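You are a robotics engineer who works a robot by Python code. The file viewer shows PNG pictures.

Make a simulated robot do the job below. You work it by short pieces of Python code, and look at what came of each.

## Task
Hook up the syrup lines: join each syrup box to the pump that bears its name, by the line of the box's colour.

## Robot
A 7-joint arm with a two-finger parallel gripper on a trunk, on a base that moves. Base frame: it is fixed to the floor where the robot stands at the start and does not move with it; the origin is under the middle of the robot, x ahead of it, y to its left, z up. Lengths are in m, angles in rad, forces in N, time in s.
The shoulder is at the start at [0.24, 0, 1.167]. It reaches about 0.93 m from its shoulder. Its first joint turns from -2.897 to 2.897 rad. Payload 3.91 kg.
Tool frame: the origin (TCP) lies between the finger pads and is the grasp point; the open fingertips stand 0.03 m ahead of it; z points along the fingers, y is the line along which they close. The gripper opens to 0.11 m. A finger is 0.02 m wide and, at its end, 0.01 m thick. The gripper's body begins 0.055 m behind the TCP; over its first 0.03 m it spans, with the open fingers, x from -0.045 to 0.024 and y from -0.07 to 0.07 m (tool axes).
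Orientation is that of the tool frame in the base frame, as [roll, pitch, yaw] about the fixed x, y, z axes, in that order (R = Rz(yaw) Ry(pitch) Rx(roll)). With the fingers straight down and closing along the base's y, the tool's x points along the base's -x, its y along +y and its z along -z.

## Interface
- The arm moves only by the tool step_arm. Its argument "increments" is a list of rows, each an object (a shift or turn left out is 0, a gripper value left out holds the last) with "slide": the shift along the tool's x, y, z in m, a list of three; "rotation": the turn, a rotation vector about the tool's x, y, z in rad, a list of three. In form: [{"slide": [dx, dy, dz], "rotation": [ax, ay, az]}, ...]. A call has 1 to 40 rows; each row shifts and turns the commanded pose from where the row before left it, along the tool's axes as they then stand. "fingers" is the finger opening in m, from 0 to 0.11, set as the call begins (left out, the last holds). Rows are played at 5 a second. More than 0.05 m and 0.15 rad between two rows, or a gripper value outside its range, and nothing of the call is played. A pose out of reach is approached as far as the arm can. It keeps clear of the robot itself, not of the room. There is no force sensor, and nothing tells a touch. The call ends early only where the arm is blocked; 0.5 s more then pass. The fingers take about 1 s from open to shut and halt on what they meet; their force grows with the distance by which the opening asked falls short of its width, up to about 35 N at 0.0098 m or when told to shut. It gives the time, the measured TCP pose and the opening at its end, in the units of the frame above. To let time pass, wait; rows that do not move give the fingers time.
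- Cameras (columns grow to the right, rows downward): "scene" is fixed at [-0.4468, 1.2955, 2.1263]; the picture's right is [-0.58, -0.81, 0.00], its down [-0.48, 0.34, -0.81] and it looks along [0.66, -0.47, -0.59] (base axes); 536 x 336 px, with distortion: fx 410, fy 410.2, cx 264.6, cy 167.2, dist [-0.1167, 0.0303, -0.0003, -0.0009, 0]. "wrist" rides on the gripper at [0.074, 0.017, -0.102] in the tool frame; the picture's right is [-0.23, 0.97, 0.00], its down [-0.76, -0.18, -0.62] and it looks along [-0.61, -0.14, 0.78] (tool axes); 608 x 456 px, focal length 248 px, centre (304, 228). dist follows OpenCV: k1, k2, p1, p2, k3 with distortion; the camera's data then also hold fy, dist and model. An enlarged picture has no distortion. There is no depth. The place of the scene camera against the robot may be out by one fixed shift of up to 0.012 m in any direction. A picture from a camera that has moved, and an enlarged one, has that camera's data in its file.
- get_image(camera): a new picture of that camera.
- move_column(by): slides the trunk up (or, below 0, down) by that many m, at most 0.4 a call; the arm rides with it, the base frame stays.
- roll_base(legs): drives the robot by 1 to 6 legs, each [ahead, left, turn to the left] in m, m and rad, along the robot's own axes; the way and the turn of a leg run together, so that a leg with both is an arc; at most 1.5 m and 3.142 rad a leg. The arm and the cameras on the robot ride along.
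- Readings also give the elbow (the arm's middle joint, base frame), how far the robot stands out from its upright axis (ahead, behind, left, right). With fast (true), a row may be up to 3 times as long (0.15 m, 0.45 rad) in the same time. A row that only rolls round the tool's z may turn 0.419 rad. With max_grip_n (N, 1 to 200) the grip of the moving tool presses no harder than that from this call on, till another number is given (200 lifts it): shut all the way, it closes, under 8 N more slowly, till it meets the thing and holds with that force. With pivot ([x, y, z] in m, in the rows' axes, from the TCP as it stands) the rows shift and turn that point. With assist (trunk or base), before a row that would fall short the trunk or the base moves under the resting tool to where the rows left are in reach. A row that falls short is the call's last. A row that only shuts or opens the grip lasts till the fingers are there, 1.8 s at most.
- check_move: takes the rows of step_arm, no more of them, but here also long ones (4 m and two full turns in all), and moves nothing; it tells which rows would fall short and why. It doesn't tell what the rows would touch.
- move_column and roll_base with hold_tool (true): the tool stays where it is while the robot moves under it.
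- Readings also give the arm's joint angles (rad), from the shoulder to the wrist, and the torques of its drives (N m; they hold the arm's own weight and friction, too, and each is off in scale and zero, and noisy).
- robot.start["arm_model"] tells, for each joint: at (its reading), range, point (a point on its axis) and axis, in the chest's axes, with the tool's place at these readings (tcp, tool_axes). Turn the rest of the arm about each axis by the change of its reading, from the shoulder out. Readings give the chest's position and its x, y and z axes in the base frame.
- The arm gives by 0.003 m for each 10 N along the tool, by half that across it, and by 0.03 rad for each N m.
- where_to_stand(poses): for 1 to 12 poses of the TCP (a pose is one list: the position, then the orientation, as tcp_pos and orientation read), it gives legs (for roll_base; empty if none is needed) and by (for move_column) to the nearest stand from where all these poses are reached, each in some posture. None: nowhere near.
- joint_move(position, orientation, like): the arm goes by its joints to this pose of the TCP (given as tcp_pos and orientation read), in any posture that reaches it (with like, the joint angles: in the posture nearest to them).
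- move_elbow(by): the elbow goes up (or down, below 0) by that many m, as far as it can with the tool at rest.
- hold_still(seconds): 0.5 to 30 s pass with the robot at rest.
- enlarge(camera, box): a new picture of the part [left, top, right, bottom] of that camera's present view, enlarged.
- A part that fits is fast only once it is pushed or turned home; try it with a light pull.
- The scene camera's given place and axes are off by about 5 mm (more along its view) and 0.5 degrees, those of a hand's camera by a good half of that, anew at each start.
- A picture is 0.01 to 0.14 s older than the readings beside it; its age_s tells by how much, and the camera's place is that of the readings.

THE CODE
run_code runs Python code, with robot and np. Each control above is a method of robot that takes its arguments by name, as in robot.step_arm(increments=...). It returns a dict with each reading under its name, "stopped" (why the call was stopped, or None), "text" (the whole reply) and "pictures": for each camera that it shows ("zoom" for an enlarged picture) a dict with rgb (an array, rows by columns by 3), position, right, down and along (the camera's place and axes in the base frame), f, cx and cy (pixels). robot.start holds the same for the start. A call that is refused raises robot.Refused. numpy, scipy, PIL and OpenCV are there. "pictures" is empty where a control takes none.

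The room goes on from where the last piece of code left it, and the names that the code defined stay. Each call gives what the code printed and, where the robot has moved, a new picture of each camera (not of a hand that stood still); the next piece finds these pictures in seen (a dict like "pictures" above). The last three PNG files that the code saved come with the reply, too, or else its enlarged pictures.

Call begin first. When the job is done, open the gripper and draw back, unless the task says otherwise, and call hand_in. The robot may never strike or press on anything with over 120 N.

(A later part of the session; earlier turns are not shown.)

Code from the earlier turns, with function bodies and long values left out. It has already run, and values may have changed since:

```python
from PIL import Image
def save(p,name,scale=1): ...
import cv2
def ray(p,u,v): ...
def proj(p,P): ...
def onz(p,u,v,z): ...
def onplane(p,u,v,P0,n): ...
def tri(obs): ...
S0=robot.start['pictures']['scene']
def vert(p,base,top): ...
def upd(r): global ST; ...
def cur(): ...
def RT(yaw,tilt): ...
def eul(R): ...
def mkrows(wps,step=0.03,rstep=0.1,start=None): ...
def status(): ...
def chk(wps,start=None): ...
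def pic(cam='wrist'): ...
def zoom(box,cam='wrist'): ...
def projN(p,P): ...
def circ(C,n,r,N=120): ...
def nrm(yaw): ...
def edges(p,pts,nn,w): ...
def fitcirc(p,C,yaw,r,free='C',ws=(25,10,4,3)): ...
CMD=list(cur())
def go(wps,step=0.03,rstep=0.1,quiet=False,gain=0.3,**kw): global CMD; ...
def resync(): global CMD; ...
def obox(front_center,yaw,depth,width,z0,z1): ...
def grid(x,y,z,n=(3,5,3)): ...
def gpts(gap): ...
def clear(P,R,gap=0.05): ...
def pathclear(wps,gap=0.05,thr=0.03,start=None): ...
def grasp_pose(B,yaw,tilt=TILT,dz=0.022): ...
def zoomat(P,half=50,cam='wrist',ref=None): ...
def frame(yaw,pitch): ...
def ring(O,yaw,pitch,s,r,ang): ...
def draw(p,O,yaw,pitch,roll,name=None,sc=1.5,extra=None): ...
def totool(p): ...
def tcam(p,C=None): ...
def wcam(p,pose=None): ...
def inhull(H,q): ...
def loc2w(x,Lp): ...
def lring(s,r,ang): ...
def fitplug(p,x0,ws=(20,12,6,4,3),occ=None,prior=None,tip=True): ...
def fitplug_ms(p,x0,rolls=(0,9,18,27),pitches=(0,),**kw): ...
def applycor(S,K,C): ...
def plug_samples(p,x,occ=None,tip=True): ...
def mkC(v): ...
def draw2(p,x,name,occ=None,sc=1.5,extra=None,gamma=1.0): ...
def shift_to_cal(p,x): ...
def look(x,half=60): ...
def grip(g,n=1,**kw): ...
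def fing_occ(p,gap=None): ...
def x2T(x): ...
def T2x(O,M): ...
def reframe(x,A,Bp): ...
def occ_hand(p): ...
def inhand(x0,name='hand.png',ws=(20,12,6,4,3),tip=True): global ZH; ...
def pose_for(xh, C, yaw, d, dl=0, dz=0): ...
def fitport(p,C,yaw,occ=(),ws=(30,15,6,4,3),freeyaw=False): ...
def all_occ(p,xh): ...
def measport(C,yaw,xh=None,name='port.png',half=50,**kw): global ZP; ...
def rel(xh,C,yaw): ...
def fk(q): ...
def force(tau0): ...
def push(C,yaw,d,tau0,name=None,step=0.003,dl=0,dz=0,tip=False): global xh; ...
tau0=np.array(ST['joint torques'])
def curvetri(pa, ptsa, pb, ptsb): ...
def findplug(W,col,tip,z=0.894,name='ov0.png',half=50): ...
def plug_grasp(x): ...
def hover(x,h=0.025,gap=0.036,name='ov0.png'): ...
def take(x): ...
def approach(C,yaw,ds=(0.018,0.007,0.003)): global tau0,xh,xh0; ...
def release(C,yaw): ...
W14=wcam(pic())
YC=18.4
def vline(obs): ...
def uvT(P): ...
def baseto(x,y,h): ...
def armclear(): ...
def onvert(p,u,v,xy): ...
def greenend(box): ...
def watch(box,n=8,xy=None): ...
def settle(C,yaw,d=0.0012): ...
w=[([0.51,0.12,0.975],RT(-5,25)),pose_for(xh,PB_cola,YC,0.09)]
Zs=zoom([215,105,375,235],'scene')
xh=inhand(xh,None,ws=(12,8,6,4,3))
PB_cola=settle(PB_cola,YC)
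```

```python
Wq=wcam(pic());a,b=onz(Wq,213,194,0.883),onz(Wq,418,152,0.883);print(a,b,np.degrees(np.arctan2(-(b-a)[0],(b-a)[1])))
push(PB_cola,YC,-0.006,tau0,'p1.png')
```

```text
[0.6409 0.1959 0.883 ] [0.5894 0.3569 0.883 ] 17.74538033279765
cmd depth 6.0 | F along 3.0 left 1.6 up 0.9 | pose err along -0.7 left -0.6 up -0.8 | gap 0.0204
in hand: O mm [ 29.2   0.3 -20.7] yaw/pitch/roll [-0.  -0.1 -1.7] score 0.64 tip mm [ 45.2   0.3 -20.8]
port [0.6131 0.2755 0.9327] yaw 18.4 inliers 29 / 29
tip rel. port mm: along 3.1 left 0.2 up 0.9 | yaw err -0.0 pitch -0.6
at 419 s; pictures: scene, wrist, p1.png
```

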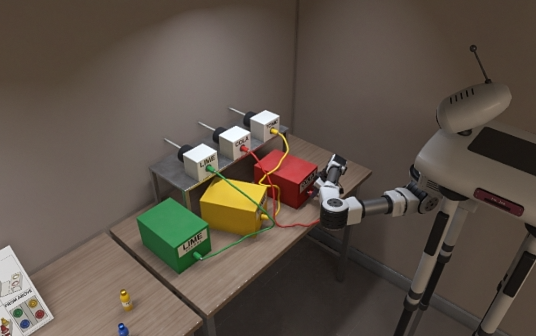

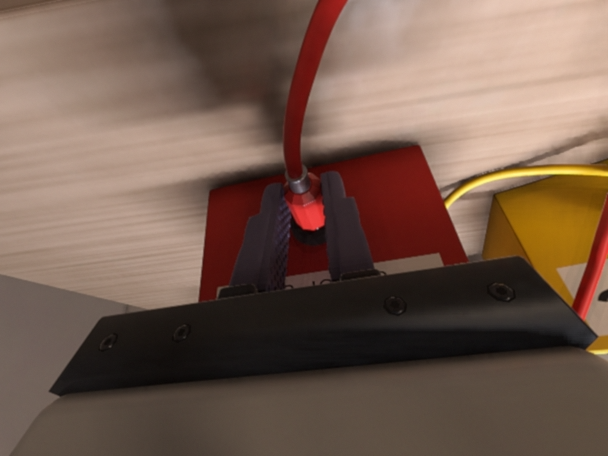

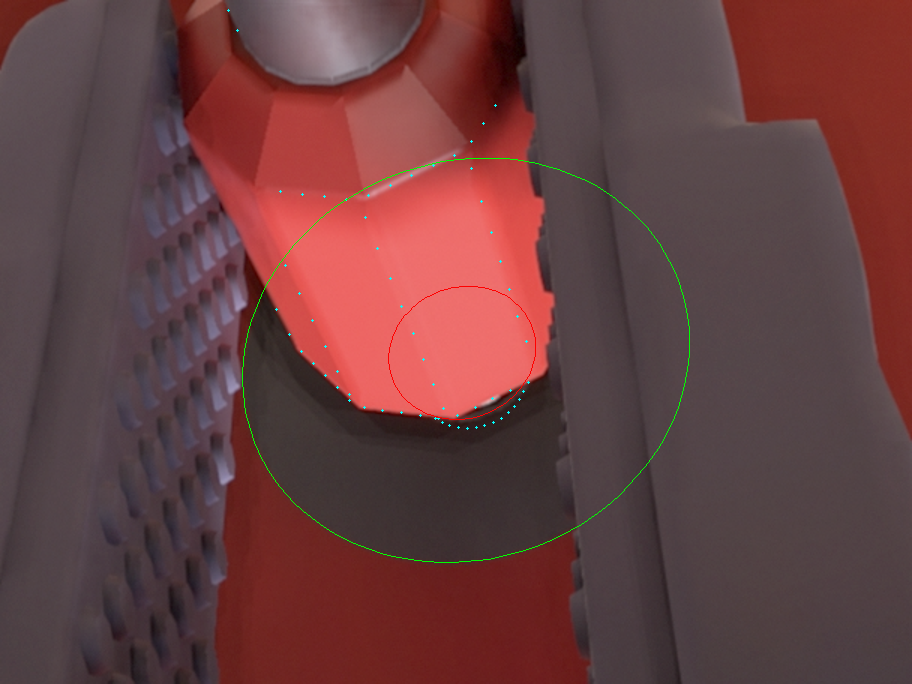

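```python
for d,n in ((0.012,None),(0.017,'p0.png'),(0.020,None),(0.0225,None),(0.025,'p1.png'),(0.017,None),(0.013,'p2.png')):
    push(PB_cola,YC,-d,tau0,n)
```

```text
cmd depth 12.0 | F along 5.4 left 1.0 up 0.4 | pose err along -1.6 left -0.6 up -0.4 | gap 0.0204
in hand: O mm [ 29.3   0.3 -20.8] yaw/pitch/roll [-0.1 -0.2 -2. ] score 0.73 tip mm [ 45.3   0.2 -20.9]
port [0.6141 0.2759 0.9327] yaw 18.4 inliers 26 / 26
tip rel. port mm: along 8.3 left 0.1 up 0.8 | yaw err -0.1 pitch -0.6
cmd depth 17.0 | F along 13.1 left 1.5 up 1.1 | pose err along -5.9 left -0.1 up 0.2 | gap 0.0204
in hand: O mm [ 29.1   0.3 -20.7] yaw/pitch/roll [-0.  -0.3 -1.9] score 0.71 tip mm [ 45.1   0.3 -20.8]
port [0.6191 0.2771 0.9317] yaw 18.4 inliers 26 / 26
tip rel. port mm: along 7.9 left 0.5 up 1.8 | yaw err -0.0 pitch -0.7
cmd depth 20.0 | F along 11.6 left 1.6 up 3.8 | pose err along -4.7 left -1.2 up -0.5 | gap 0.0204
in hand: O mm [ 29.1   0.3 -20.8] yaw/pitch/roll [-0.  -0.4 -1.7] score 0.62 tip mm [ 45.1   0.3 -20.9]
port [0.6182 0.277  0.932 ] yaw 18.4 inliers 25 / 25
tip rel. port mm: along 11.8 left 0.4 up 1.5 | yaw err -0.1 pitch -0.8
cmd depth 22.5 | F along 14.8 left 0.9 up 3.4 | pose err along -6.4 left -0.2 up -0.3 | gap 0.0204
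in hand: O mm [ 29.2   0.3 -20.8] yaw/pitch/roll [ 0.  -0.3 -2.3] score 0.74 tip mm [ 45.2   0.3 -20.9]
port [0.6182 0.2772 0.9325] yaw 18.4 inliers 24 / 24
tip rel. port mm: along 14.3 left 0.2 up 1.0 | yaw err 0.0 pitch -0.7
cmd depth 25.0 | F along 22.9 left -0.5 up 2.2 | pose err along -8.9 left -0.2 up -0.1 | gap 0.0204
in hand: O mm [ 29.6   0.2 -21. ] yaw/pitch/roll [ 0.1  0.3 -1.4] score 0.67 tip mm [ 45.6   0.3 -20.9]
port [0.6212 0.278  0.9321] yaw 18.4 inliers 24 / 24
tip rel. port mm: along 14.0 left 0.3 up 1.3 | yaw err 0.1 pitch -0.1
cmd depth 17.0 | F along 4.8 left 0.8 up 1.9 | pose err along -1.1 left -0.2 up -0.7 | gap 0.0204
in hand: O mm [ 29.2   0.3 -20.8] yaw/pitch/roll [-0.  -0.3 -2. ] score 0.73 tip mm [ 45.2   0.3 -20.9]
port [0.6133 0.2755 0.9325] yaw 18.4 inliers 24 / 24
tip rel. port mm: along 14.1 left 0.2 up 1.0 | yaw err -0.0 pitch -0.8
cmd depth 13.0 | F along -6.7 left 0.9 up 5.7 | pose err along 2.4 left -0.9 up -0.6 | gap 0.0204
in hand: O mm [ 29.3   0.3 -20.9] yaw/pitch/roll [-0.  -0.3 -2.3] score 0.70 tip mm [ 45.3   0.3 -20.9]
port [0.6092 0.2743 0.9328] yaw 18.4 inliers 24 / 24
tip rel. port mm: along 14.4 left 0.1 up 0.7 | yaw err -0.0 pitch -0.7
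at 423 s; pictures: scene, wrist, p0.png, p1.png, p2.png
```

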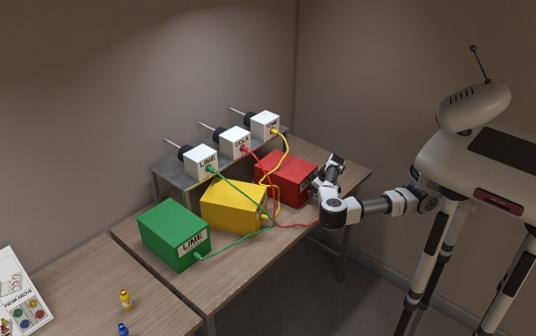

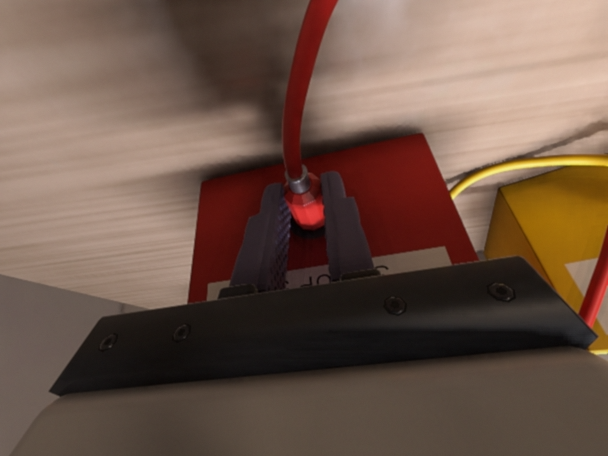

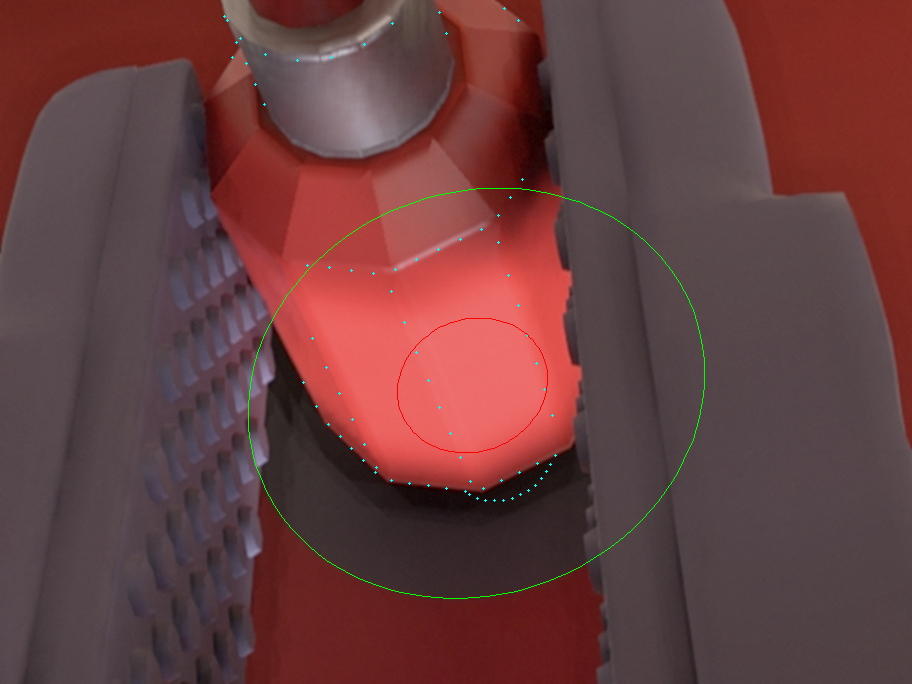

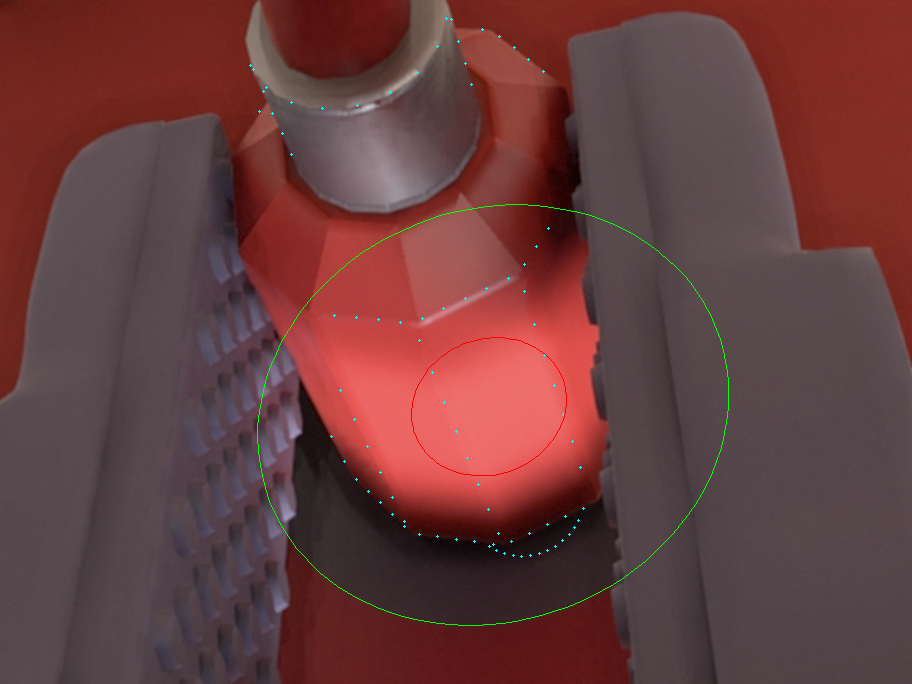

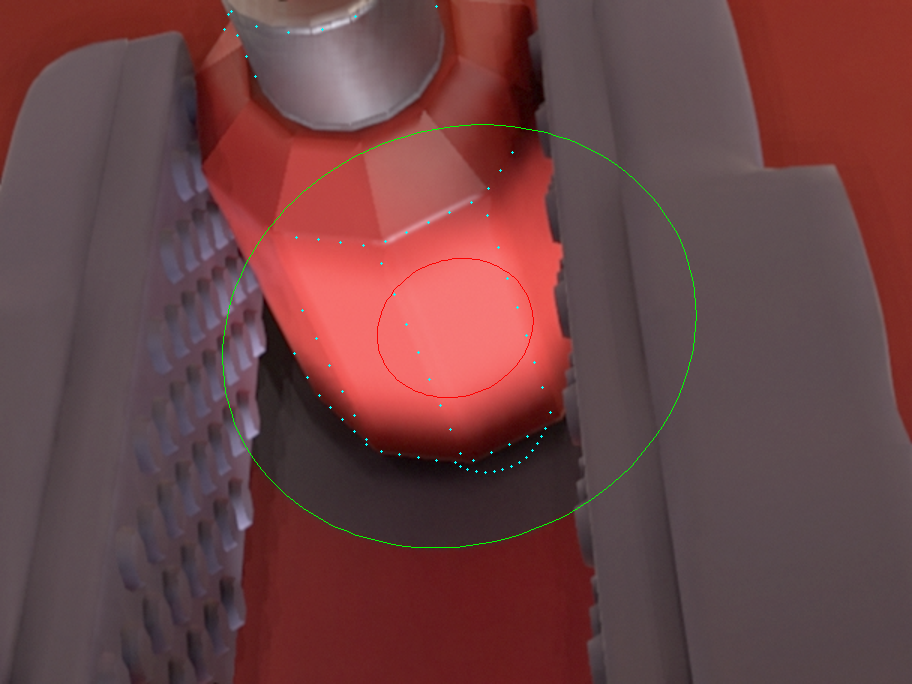

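```python
release(PB_cola,YC)
w=[(CMD[0]+[-0.02,-0.01,0.08],None),([0.55,0.05,1.22],RT(10,15)),([0.52,-0.03,1.25],RT(10,10))]
pathclear(w,0.04);chk(w);go(w,step=0.02)
grip(0.11)
r=upd(robot.roll_base(legs=[[-0.12,0,0]]));resync()
upd(robot.hold_still(seconds=5));status()
Za=zoom([185,105,300,180],'scene');save(Za,'f1.png',1.7)
Zb=zoom([240,165,335,240],'scene');save(Zb,'f2.png',1.7)
Zc=zoom([165,205,260,275],'scene');save(Zc,'f3.png',1.7)
```

```text
gap 0.0374 tau [0.45, 12.76, -8.95, 0.42, 0.46, 0.28, -0.05]
t 426.3 P [0.5613 0.257  1.0075] yaw 18.2 tilt 24.5 roll 0.1 gap 0.0374 elbow [0.2363, 0.4973, 1.2141] q [-1.161, 1.693, 1.545, 2.306, -1.267, -1.384, -1.302] base [-0.1031, 0.106, 0.213] chest z 1.1677
   err mm [ 0.7 -1.  -1.8] deg [ 0.06  0.07 -0.21] tau [0.45, 12.08, -8.41, -1.15, 0.44, 0.27, -0.07]
clear: {}
every row is in reach
t 431.2 P [ 0.5197 -0.0289  1.2498] yaw 10.1 tilt 10.2 roll -0.1 gap 0.0374 elbow [0.4104, 0.3037, 1.346] q [-0.38, 2.044, 1.127, 1.852, -1.981, -1.817, -1.578] base [-0.103, 0.106, 0.213] chest z 1.1679
   err mm [-0.3  1.1 -0.2] deg [-0.11 -0.22  0.15] tau [-0.31, 11.83, -8.4, -3.46, 0.08, 0.23, 0.04]
gap 0.1096 tau [0.29, 11.54, -8.24, -3.85, 0.15, 0.11, -0.07]
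t 439.2 P [ 0.4041 -0.0559  1.2495] yaw 10.2 tilt 10.0 roll -0.1 gap 0.1096 elbow [0.2952, 0.2749, 1.3487] q [-0.379, 2.042, 1.127, 1.848, -1.983, -1.82, -1.578] base [-0.2169, 0.08, 0.208] chest z 1.168
at 439 s; pictures: scene, wrist, f1.png, f2.png, f3.png
```

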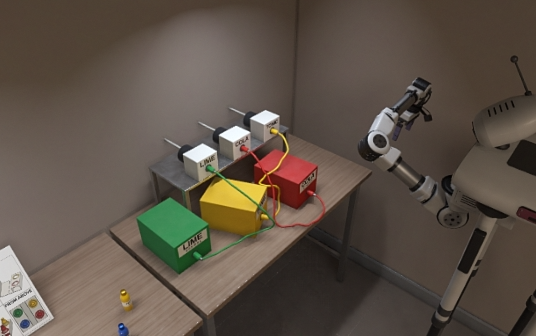

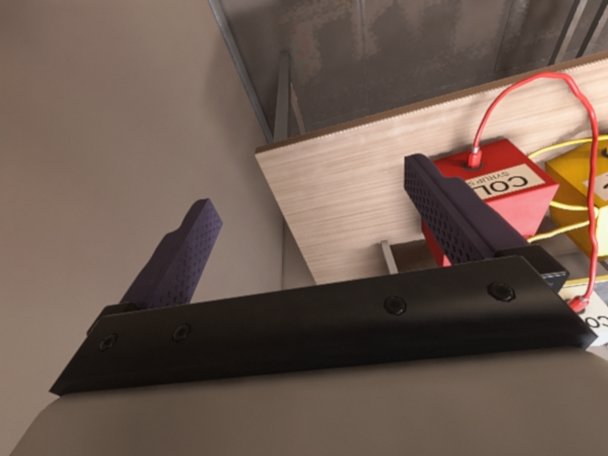

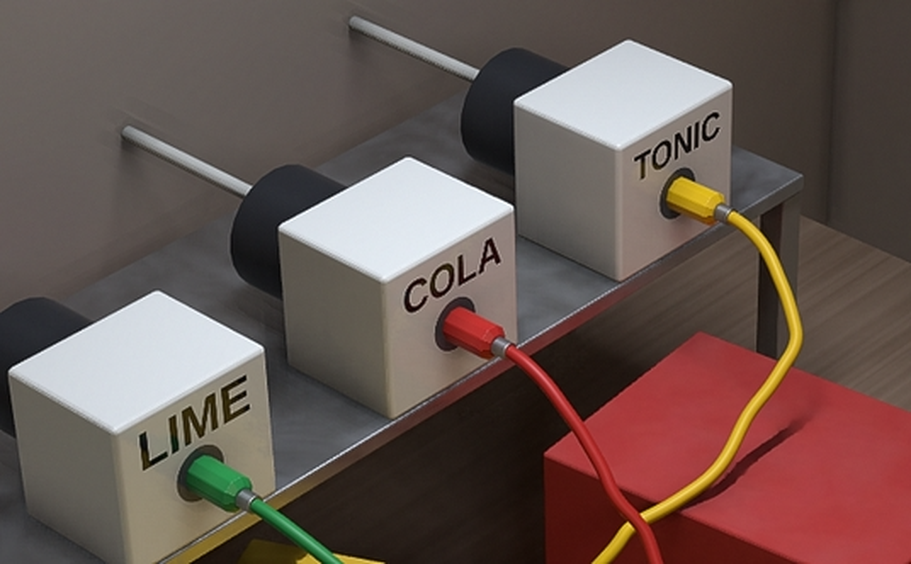

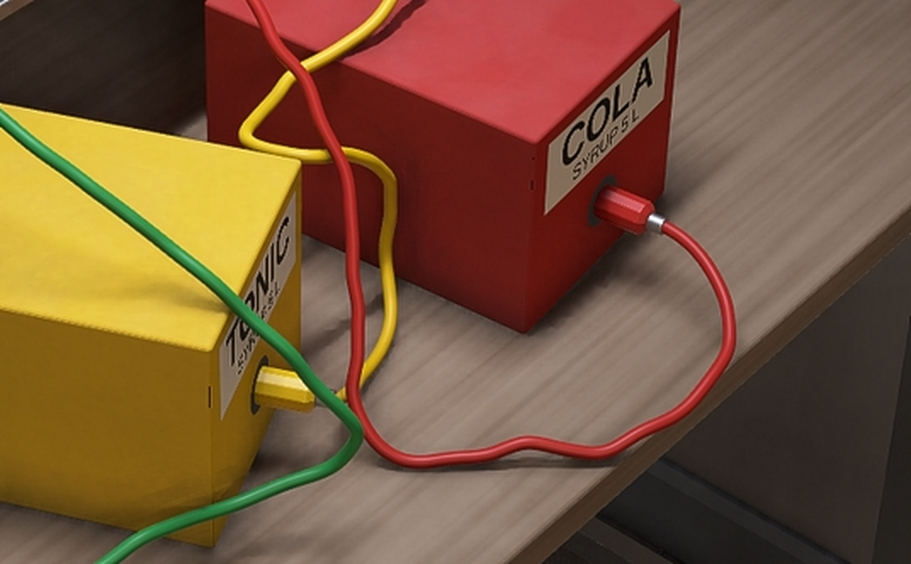

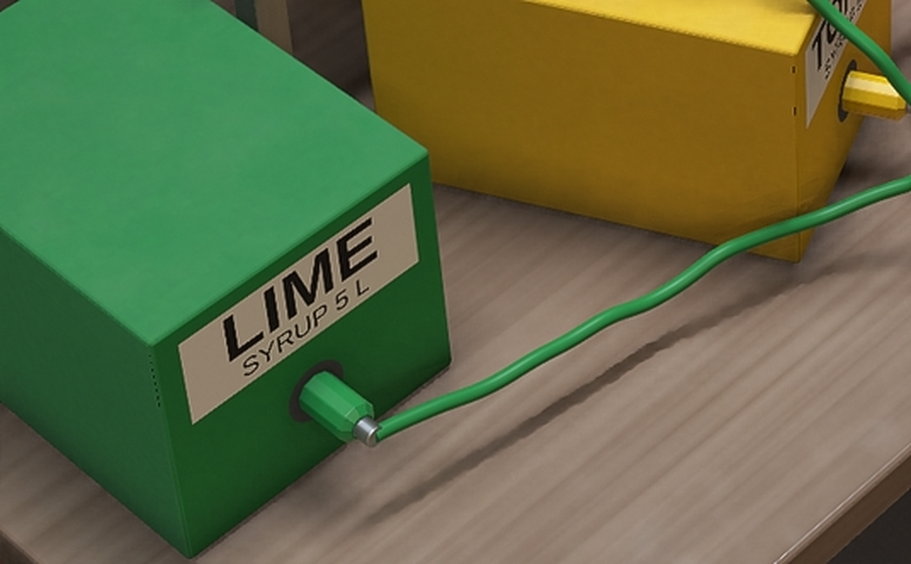

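```python
S9=pic('scene')
def shift(box):
    l,t,r_,b=box
    A=cv2.cvtColor(S0['rgb'][t:b,l:r_],cv2.COLOR_RGB2GRAY).astype(np.float32);B=cv2.cvtColor(S9['rgb'][t-4:b+4,l-4:r_+4],cv2.COLOR_RGB2GRAY).astype(np.float32)
    m=cv2.matchTemplate(B,A,cv2.TM_CCOEFF_NORMED);y,x=np.unravel_index(m.argmax(),m.shape);return int(x-4),int(y-4),round(float(m.max()),2)
for n,b in dict(lime=(135,195,190,255),tonic=(197,178,225,228),cola=(295,158,322,180),pumps=(165,108,240,150),bottle_y=(115,285,137,312),bottle_b=(113,318,133,331),card=(5,245,55,330)).items(): print(n,shift(b))
Image.fromarray(np.hstack([S0['rgb'][90:336,0:390],S9['rgb'][90:336,0:390]])).resize((1560,492),Image.LANCZOS).save('cmp.png')
```

```text
lime (0, 0, 1.0)
tonic (0, 0, 1.0)
cola (0, 0, 0.91)
pumps (0, 0, 1.0)
bottle_y (0, 0, 1.0)
bottle_b (0, 0, 1.0)
card (0, 0, 1.0)
at 439 s; pictures: cmp.png
```

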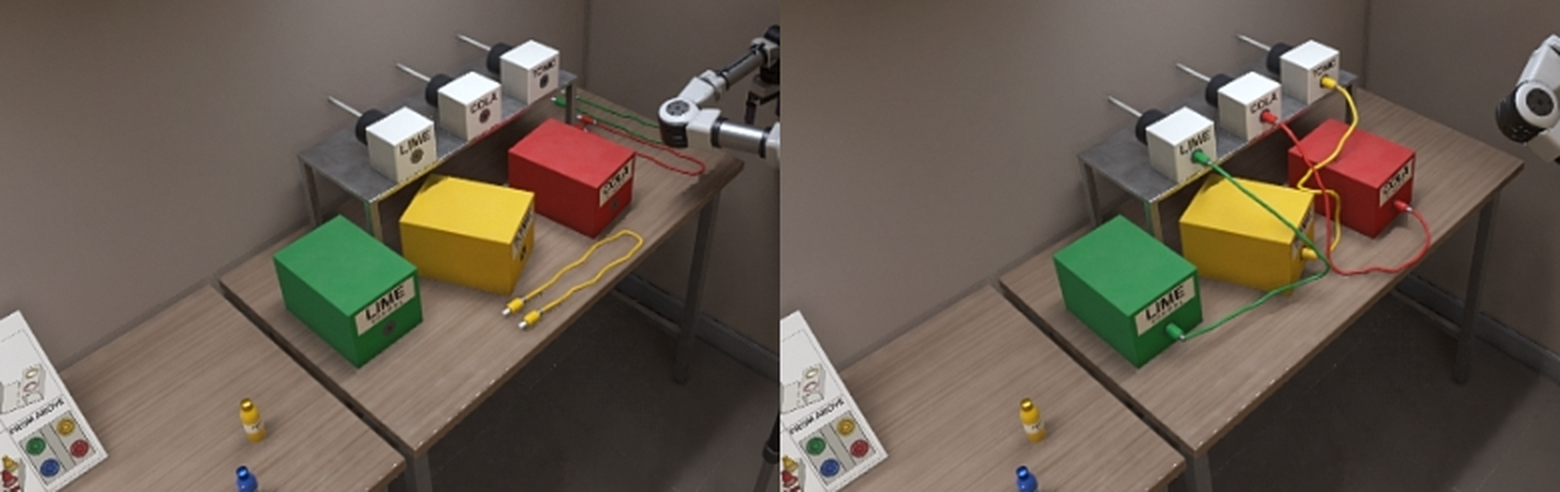

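Request:
hand_in()

```text
Handed in.
```

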